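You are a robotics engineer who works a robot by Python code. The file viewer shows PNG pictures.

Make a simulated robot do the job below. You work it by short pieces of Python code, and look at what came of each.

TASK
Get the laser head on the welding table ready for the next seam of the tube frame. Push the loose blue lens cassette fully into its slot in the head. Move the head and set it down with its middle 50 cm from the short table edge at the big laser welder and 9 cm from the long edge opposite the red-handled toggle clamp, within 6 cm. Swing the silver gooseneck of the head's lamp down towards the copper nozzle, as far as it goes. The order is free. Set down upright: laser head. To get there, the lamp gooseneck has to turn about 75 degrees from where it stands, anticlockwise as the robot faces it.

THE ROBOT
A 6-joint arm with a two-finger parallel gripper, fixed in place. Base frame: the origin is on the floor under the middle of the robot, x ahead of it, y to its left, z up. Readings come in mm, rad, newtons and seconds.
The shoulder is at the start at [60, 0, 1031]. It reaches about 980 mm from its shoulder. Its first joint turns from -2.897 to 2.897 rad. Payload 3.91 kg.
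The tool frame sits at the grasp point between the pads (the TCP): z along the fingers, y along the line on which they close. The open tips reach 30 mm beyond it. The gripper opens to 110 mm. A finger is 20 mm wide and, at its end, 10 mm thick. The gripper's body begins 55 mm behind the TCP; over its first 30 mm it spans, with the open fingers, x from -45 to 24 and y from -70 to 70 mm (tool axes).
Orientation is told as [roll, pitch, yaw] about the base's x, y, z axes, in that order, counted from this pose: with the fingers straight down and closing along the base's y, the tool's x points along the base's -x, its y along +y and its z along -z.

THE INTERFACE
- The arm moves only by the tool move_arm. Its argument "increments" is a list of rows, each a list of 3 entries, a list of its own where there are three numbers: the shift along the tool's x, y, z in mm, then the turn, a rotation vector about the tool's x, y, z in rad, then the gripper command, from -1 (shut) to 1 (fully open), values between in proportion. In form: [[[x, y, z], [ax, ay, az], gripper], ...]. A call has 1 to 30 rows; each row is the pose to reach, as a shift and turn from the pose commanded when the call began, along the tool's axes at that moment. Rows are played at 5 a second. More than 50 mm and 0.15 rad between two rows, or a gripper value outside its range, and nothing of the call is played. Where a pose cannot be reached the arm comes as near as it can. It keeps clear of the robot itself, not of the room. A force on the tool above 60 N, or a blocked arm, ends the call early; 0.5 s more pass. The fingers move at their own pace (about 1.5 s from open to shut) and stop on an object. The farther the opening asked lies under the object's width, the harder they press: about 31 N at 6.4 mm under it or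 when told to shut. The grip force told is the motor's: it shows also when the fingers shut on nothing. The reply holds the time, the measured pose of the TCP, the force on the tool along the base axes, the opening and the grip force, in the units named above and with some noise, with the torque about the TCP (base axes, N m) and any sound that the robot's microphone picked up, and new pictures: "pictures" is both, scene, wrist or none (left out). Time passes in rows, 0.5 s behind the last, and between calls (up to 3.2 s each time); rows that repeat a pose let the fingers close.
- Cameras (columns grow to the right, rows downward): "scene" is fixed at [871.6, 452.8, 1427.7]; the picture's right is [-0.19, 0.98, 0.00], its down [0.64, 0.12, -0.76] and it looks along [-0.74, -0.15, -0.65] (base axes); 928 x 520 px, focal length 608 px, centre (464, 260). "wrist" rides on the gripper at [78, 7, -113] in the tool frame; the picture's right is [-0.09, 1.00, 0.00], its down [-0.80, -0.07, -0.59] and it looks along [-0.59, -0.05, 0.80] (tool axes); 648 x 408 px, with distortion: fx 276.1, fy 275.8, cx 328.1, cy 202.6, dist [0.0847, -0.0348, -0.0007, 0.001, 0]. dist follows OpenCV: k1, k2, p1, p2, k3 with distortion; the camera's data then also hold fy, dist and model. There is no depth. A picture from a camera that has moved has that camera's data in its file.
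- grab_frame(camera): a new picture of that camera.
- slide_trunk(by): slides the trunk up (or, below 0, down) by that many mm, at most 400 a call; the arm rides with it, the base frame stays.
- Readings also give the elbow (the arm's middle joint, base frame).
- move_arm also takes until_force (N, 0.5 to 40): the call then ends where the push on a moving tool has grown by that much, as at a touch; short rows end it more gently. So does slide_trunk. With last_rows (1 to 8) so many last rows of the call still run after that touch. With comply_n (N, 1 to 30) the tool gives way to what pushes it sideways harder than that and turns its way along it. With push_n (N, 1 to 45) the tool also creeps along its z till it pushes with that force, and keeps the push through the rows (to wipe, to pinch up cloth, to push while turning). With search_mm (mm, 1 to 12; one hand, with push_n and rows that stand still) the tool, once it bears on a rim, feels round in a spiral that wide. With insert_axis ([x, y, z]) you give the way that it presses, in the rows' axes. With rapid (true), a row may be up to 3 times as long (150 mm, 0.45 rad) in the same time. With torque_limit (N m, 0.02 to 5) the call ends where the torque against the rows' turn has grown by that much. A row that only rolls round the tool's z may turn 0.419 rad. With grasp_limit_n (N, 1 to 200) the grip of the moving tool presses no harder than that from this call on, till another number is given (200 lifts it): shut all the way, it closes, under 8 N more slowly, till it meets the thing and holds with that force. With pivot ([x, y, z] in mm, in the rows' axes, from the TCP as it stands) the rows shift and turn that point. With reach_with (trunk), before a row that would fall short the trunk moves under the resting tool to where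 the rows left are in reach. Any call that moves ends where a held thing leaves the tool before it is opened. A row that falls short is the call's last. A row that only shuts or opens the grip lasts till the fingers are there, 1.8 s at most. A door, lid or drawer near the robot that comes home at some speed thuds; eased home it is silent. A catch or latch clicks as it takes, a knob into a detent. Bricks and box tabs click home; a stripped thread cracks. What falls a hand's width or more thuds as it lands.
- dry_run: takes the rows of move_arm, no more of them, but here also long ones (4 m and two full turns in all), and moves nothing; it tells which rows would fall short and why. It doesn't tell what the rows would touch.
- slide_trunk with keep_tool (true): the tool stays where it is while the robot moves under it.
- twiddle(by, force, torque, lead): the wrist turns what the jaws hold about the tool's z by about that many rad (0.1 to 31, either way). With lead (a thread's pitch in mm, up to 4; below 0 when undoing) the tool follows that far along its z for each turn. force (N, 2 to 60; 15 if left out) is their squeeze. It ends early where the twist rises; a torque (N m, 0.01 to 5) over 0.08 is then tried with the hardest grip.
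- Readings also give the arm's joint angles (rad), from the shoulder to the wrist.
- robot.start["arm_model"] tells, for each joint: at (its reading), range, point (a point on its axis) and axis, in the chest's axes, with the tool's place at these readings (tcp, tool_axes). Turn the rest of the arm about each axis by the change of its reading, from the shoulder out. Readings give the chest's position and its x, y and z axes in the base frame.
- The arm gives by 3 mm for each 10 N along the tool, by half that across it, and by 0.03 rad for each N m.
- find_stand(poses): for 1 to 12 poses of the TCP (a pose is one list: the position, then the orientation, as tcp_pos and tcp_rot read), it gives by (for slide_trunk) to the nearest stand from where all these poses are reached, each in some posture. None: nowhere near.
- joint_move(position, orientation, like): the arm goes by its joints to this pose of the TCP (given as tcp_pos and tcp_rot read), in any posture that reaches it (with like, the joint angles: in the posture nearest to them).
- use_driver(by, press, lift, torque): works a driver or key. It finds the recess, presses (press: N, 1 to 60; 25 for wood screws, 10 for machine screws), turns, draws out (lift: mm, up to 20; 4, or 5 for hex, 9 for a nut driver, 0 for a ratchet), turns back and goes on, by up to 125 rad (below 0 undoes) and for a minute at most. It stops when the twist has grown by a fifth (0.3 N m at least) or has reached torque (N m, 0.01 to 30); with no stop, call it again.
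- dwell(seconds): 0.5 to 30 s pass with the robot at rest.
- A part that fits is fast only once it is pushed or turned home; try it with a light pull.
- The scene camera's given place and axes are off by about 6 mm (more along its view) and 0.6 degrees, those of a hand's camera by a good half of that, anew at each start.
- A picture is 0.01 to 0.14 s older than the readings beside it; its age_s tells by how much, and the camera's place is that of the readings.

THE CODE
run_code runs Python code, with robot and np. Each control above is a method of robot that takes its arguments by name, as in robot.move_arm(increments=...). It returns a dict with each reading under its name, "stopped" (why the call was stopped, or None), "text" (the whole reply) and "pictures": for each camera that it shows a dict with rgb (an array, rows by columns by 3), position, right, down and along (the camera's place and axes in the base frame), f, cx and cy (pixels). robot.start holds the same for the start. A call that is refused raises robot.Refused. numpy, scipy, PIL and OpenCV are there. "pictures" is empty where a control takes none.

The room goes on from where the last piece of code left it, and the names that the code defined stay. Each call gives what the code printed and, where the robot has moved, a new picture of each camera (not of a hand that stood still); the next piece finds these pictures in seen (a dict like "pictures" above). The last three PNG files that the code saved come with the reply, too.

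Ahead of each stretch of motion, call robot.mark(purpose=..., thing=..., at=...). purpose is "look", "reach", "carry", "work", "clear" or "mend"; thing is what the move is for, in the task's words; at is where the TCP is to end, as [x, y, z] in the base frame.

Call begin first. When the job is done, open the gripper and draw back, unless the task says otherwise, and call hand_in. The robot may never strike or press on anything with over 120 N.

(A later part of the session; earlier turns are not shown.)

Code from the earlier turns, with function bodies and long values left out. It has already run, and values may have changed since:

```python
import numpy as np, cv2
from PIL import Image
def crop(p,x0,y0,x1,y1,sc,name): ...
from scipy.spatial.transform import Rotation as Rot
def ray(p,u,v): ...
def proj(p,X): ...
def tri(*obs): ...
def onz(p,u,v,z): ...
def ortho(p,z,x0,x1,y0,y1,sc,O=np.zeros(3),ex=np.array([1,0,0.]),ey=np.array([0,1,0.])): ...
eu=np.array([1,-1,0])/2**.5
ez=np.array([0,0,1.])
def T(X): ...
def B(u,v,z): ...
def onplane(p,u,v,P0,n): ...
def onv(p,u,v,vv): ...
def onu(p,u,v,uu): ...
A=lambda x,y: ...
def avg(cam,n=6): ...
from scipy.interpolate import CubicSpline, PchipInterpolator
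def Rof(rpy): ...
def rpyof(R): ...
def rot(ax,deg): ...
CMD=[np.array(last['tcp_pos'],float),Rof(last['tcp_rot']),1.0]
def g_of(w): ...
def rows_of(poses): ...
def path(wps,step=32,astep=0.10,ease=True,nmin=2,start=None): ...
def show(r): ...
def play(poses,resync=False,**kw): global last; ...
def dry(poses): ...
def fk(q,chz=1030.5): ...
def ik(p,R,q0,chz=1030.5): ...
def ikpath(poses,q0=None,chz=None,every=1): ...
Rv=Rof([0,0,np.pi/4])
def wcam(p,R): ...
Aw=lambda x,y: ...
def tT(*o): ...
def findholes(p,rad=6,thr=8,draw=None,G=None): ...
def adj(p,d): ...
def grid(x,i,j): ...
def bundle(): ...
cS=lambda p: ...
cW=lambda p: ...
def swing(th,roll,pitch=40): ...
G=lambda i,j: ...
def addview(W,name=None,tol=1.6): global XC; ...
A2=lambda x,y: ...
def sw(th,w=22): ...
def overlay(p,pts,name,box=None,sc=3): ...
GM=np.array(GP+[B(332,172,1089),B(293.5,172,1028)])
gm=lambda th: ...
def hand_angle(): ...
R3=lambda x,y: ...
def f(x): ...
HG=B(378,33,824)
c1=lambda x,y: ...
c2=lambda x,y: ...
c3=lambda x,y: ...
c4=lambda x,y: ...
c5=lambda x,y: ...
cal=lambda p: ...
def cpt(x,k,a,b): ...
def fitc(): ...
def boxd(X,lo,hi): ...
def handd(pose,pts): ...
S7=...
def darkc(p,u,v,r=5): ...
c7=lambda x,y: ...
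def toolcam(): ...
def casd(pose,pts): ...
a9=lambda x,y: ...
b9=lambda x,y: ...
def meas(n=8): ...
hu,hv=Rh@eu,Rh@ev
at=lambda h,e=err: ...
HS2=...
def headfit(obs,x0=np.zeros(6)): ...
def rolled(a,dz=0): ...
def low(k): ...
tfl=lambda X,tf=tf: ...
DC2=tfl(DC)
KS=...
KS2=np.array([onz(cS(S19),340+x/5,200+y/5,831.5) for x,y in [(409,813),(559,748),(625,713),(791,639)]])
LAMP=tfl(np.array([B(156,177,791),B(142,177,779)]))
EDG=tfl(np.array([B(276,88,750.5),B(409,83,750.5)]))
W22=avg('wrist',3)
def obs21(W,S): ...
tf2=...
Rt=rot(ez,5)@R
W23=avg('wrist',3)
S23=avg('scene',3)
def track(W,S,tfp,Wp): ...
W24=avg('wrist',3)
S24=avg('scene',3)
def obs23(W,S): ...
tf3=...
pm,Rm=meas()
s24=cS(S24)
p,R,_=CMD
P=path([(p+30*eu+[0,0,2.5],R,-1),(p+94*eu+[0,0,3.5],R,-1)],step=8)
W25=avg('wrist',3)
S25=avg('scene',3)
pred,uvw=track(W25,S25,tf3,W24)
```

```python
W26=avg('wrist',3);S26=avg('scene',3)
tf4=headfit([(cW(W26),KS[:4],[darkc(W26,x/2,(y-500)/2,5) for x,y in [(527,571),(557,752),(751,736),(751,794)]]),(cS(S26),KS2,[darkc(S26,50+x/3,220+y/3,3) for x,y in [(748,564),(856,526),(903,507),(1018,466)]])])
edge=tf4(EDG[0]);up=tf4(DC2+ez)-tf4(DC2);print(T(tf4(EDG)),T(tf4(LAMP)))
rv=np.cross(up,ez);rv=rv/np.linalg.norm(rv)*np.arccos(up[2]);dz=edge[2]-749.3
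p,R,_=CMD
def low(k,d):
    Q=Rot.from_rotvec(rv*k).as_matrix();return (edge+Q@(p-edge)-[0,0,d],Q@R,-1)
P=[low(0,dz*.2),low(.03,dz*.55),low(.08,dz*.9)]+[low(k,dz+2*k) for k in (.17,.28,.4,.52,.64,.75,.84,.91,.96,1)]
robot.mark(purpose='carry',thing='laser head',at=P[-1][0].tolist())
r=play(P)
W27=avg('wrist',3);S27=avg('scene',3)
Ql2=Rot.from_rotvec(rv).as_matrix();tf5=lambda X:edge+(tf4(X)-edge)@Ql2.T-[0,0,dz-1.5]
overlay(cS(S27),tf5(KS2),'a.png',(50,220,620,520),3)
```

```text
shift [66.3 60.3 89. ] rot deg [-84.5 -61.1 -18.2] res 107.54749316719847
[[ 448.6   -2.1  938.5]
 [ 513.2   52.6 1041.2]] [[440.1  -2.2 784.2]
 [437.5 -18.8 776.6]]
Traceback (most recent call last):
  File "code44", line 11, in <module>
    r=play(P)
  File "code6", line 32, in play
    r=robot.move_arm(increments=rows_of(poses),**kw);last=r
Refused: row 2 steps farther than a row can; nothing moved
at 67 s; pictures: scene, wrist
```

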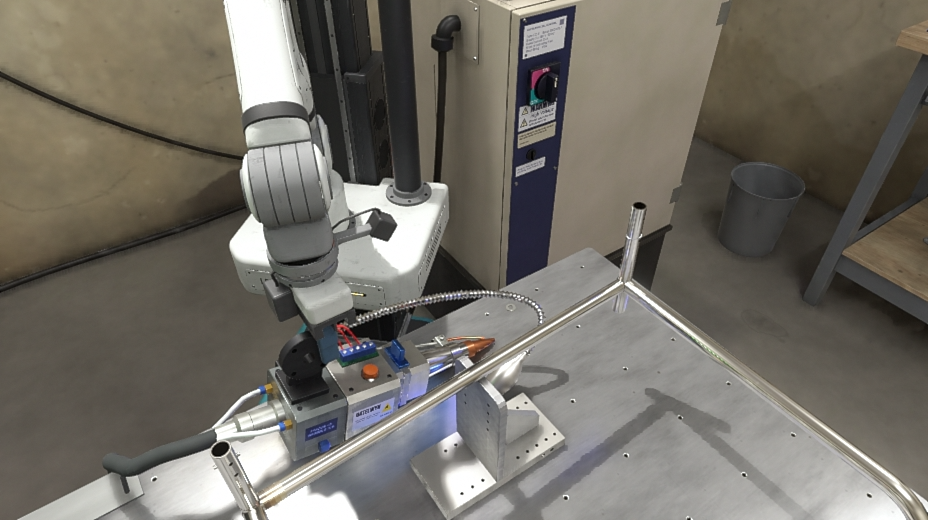

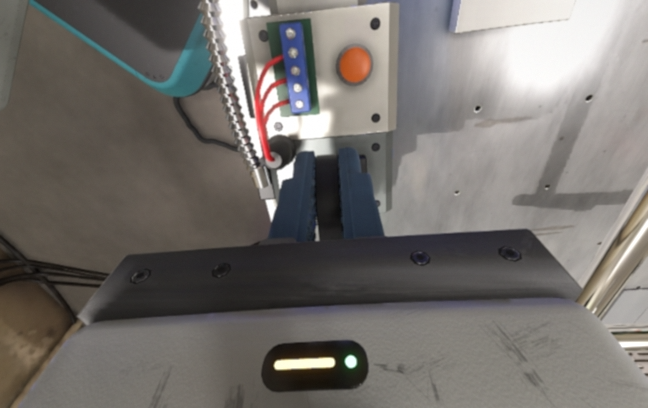

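```python
tf4=headfit([(cW(W26),KS[:4],[darkc(W26,x/2,(y-500)/2,5) for x,y in [(527,571),(557,752),(751,736),(751,794)]]),(cS(S26),KS2,[darkc(S26,50+x/3,220+y/3,3) for x,y in [(748,564),(856,526),(903,507),(1018,466)]])],x0=np.array([154,-2,20,.02,-.2,.07]))
edge=tf4(EDG[0]);up=tf4(DC2+ez)-tf4(DC2);print(T(tf4(EDG)),T(tf4(LAMP)))
rv=np.cross(up,ez);rv=rv/np.linalg.norm(rv)*np.arccos(up[2]);dz=edge[2]-749.3
assert np.linalg.norm(edge-pred(EDG[0]))<6 and 2<dz<11 and .18<np.linalg.norm(rv)<.25
p,R,_=CMD
P=[low(0,dz*.2),low(.03,dz*.55),low(.08,dz*.9)]+[low(k,dz+2*k) for k in (.17,.28,.4,.52,.64,.75,.84,.91,.96,1)]
print(T(P[-1][0]));assert 880<P[-1][0][2]<905
robot.mark(purpose='carry',thing='laser head',at=P[-1][0].tolist())
r=play(P)
W27=avg('wrist',3);S27=avg('scene',3)
Ql2=Rot.from_rotvec(rv).as_matrix();tf5=lambda X:edge+(tf4(X)-edge)@Ql2.T-[0,0,dz-1.5]
overlay(cS(S27),tf5(KS2),'a.png',(50,220,620,520),3)
```

```text
shift [153.7  -3.6  18.6] rot deg [  2.1 -12.8   5. ] res 0.6196643226926426
[[474.8  89.8 754.5]
 [604.6  91.9 783.9]] [[343.7 170.4 769.4]
 [332.7 170.2 754.6]]
[561.5  96.3 895.8]
t 69.5 stopped None tcpT [560.5  93.8 899. ] base [473.1, 178.5, 899.0] rot [-0.039, 0.223, -0.775] F(uvz) [-1.6 -3.3 -5.6] M(uvz) [0.25, 0.12, -0.01] w 12.0 ff 30.9 q [-0.326, 0.307, 0.0, 1.904, 0.204, 1.075, 0.986]
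["joints allow a turn about the tool's z of: [1.92, -4.014]"]
at 70 s; pictures: scene, wrist, a.png
```

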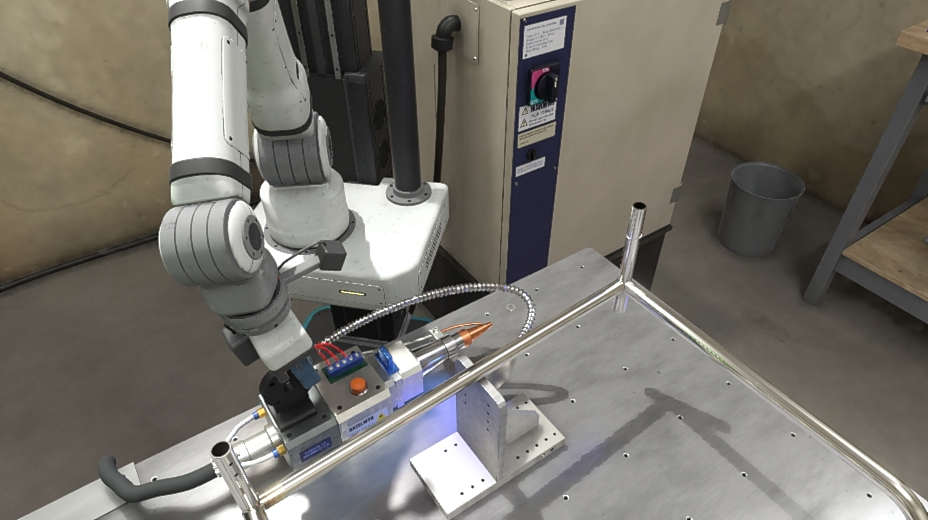

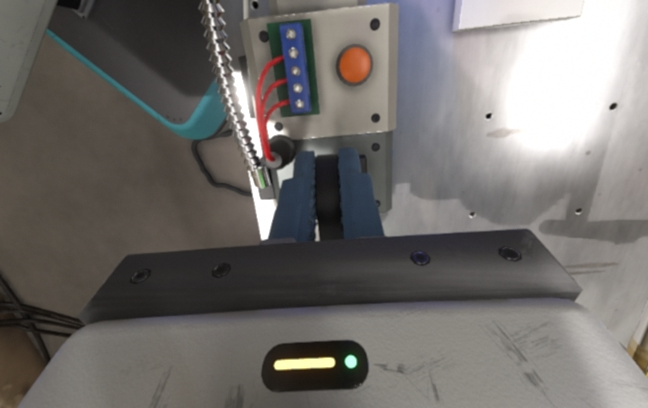

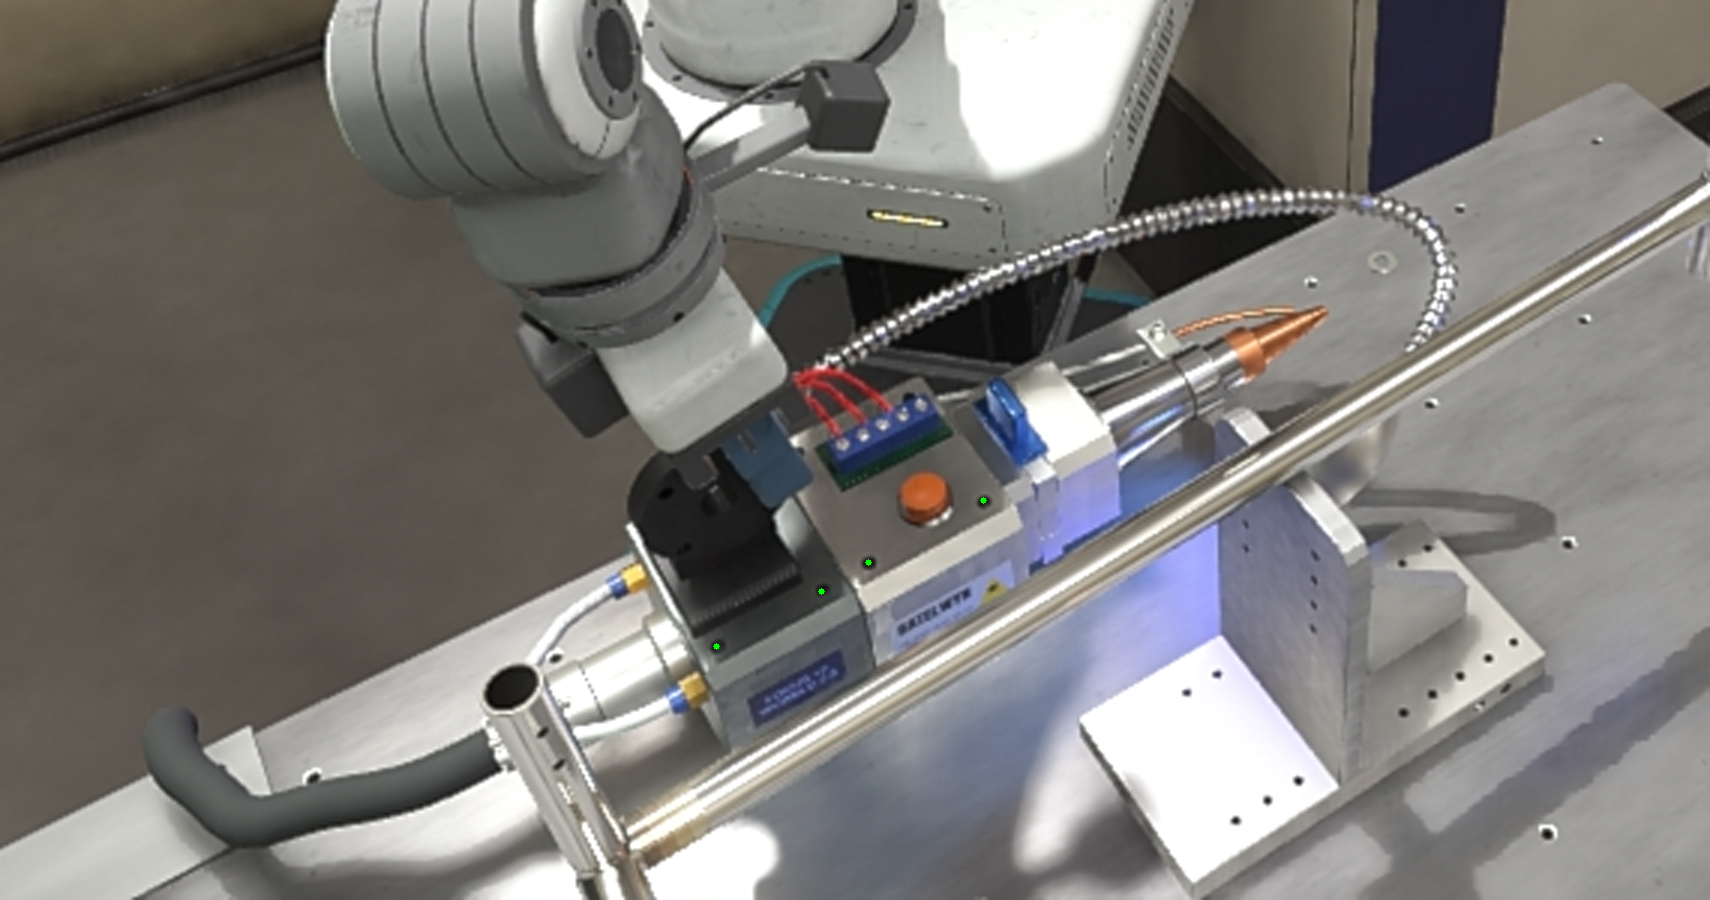

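```python
p,R,_=CMD
pend=B(555,60,1030)
robot.mark(purpose='clear',thing='laser head',at=pend.tolist())
P0=[(p-[0,0,1],R,g_of(22)),(p-[0,0,1],R,g_of(22))]
P=path([(p-45*R[:,2],R,g_of(30)),(pend,rot(ez,-90)@Rv,1.0)],start=P0[-1],step=24)
r=play(P0+P)
W28=avg('wrist');S28=avg('scene');s28=cS(S28)
F4=np.array([onz(s28,*darkc(S28,50+x/3,220+y/3,3),831.5) for x,y in [(717,646),(822,591),(868,562),(984,501)]]+[onz(s28,50+1327/3,220+311/3,790.5)]);print(T(F4))
a,b=HS2-HS2.mean(0),F4-F4.mean(0);dy=np.degrees(np.arctan2(np.cross(a,b)[:,2].sum(),(a[:,:2]*b[:,:2]).sum()))
fin=lambda X:F4.mean(0)+(np.array(X)-HS2.mean(0))@rot(ez,dy).T
print('yaw change',dy,'fit',np.abs(fin(HS2)-F4).max())
for n,X in dict(tip=B(83,95,790),connector_end=B(482,80,790),length_middle=B(283,88,790),body_middle=B(342,86,790)).items(): t=T(fin(X));print(n,'from welder edge',round(1001-t[0]),'from long edge',round(t[1]))
def gang(cam,px,tfm):
    cur=CubicSpline(np.arange(len(px)),px)(np.linspace(0,len(px)-1,2000));ths=np.arange(68,82,.1)
    e=[sum(np.linalg.norm(cur-q,axis=1).min()**2 for q in proj(cam,tfm(HG+(GM[2:7]-HG)@rot(hv,-t).T))) for t in ths];return ths[np.argmin(e)],min(e)
print('angle at stop',gang(cS(S7),[A(*q) for q in [(640,519),(720,490),(800,464),(920,432),(1020,420),(1110,427)]],lambda X:X))
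print('angle now',gang(s28,[(50+x/3,220+y/3) for x,y in [(900,322),(1000,275),(1100,238),(1200,211),(1300,198),(1370,202),(1415,222)]],fin))
overlay(s28,fin(HG+(GM-HG)@rot(hv,-75).T),'a.png',(200,250,600,500),4)
```

```text
t 72.7 stopped None tcpT [ 556.4   59.5 1030. ] base [446.0, 157.1, 1030.0] rot [-0.001, -0.001, -0.79] F(uvz) [-0.1  0.3  0. ] M(uvz) [-0.01, -0.01, 0.02] w 110.1 ff 0.1 q [-0.387, 0.042, 0.0, 1.859, -0.002, 1.241, 1.176]
["joints allow a turn about the tool's z of: [1.745, -4.189]"]
[[599.  123.4 831.5]
 [555.4 122.7 831.5]
 [534.9 121.6 831.5]
 [482.6 119.9 831.5]
 [279.2  83.9 790.5]]
yaw change 2.7468900072213915 fit 0.752123201790198
tip from welder edge 721 from long edge 85
connector_end from welder edge 322 from long edge 89
length_middle from welder edge 521 from long edge 88
body_middle from welder edge 462 from long edge 89
angle at stop (np.float64(74.29999999999964), np.float64(0.7899488895043175))
angle now (np.float64(74.59999999999962), np.float64(0.9398298027715414))
at 73 s; pictures: scene, wrist, a.png
```

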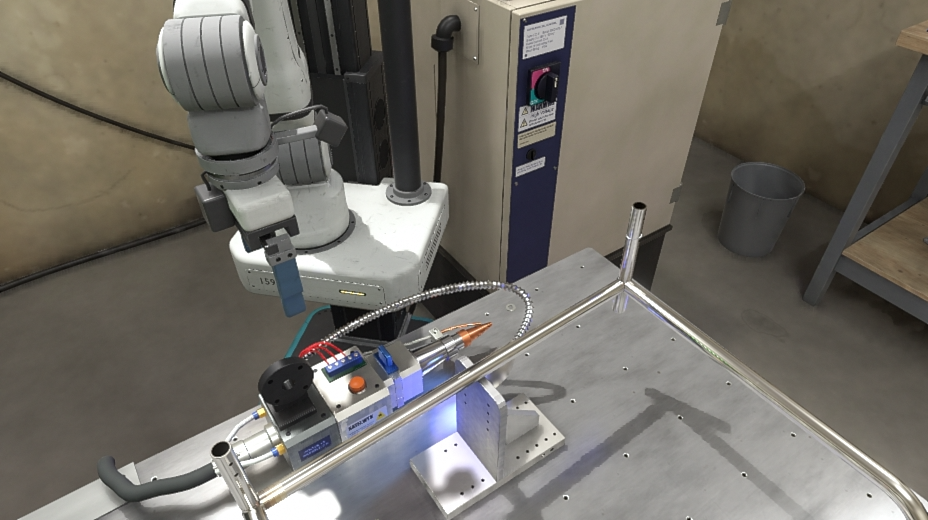

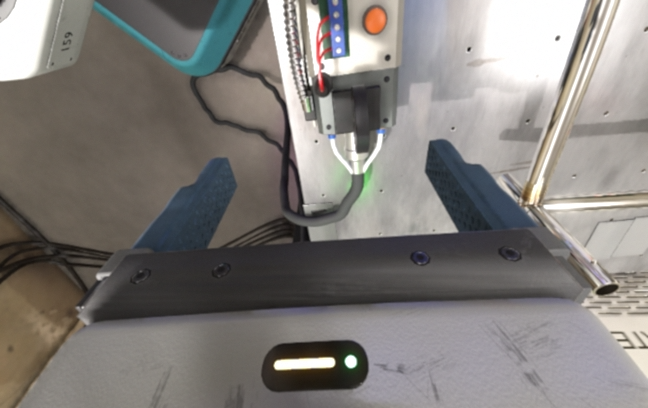

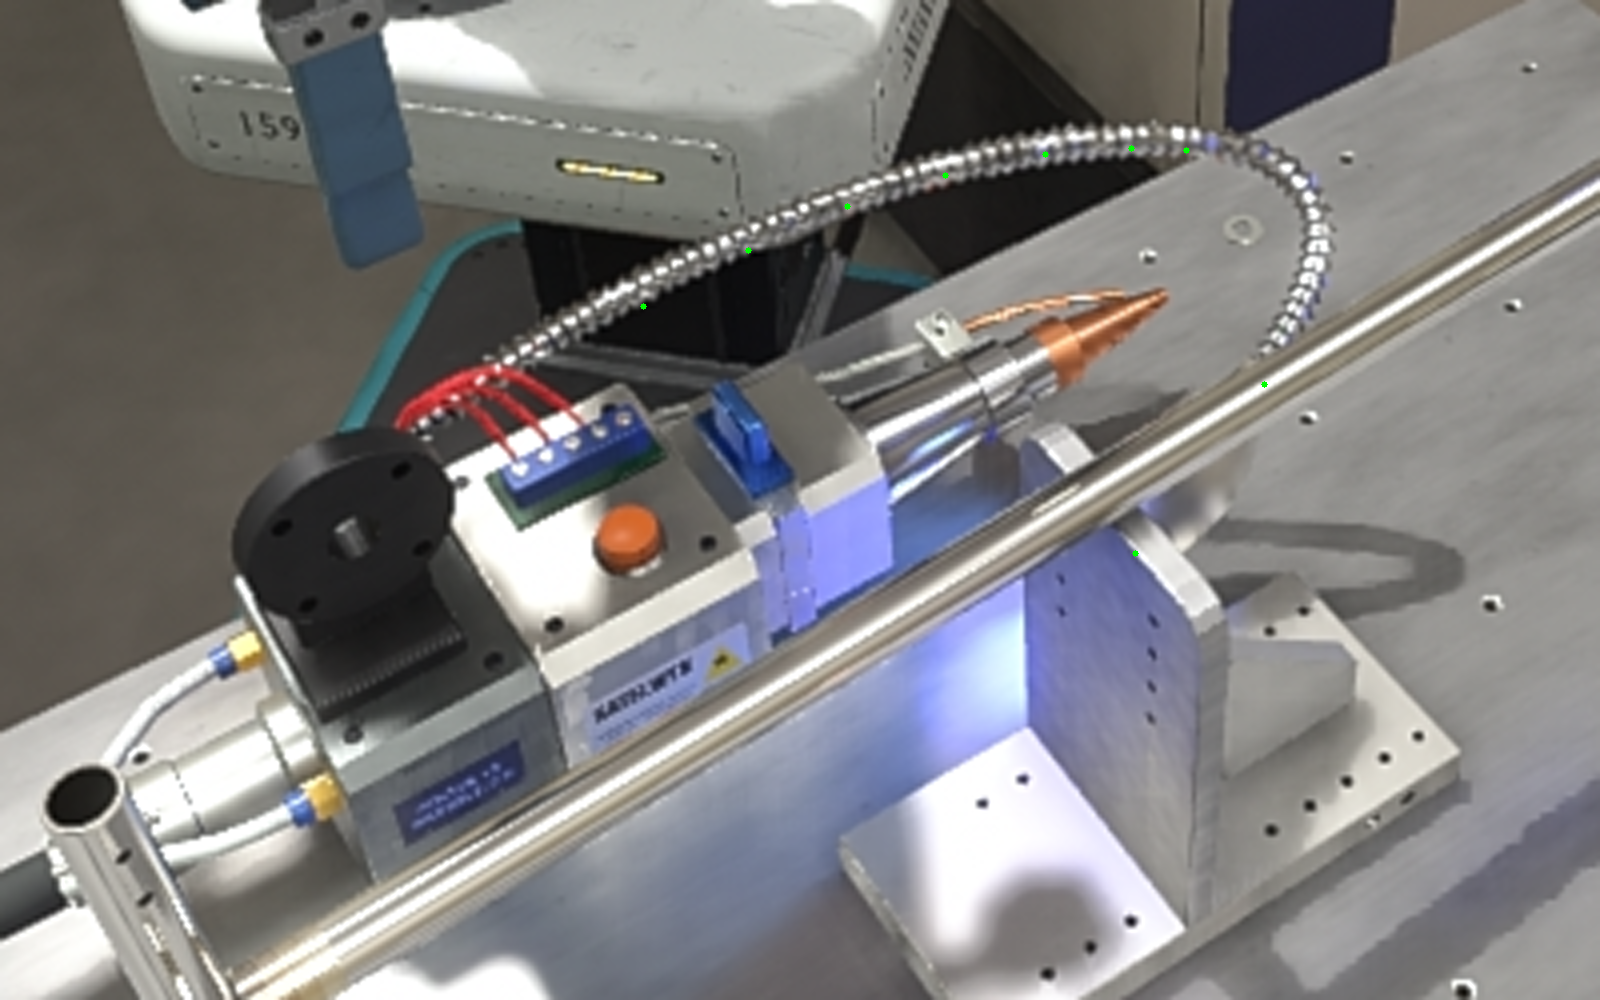

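Request:
hand_in()

```text
Handed in.
```

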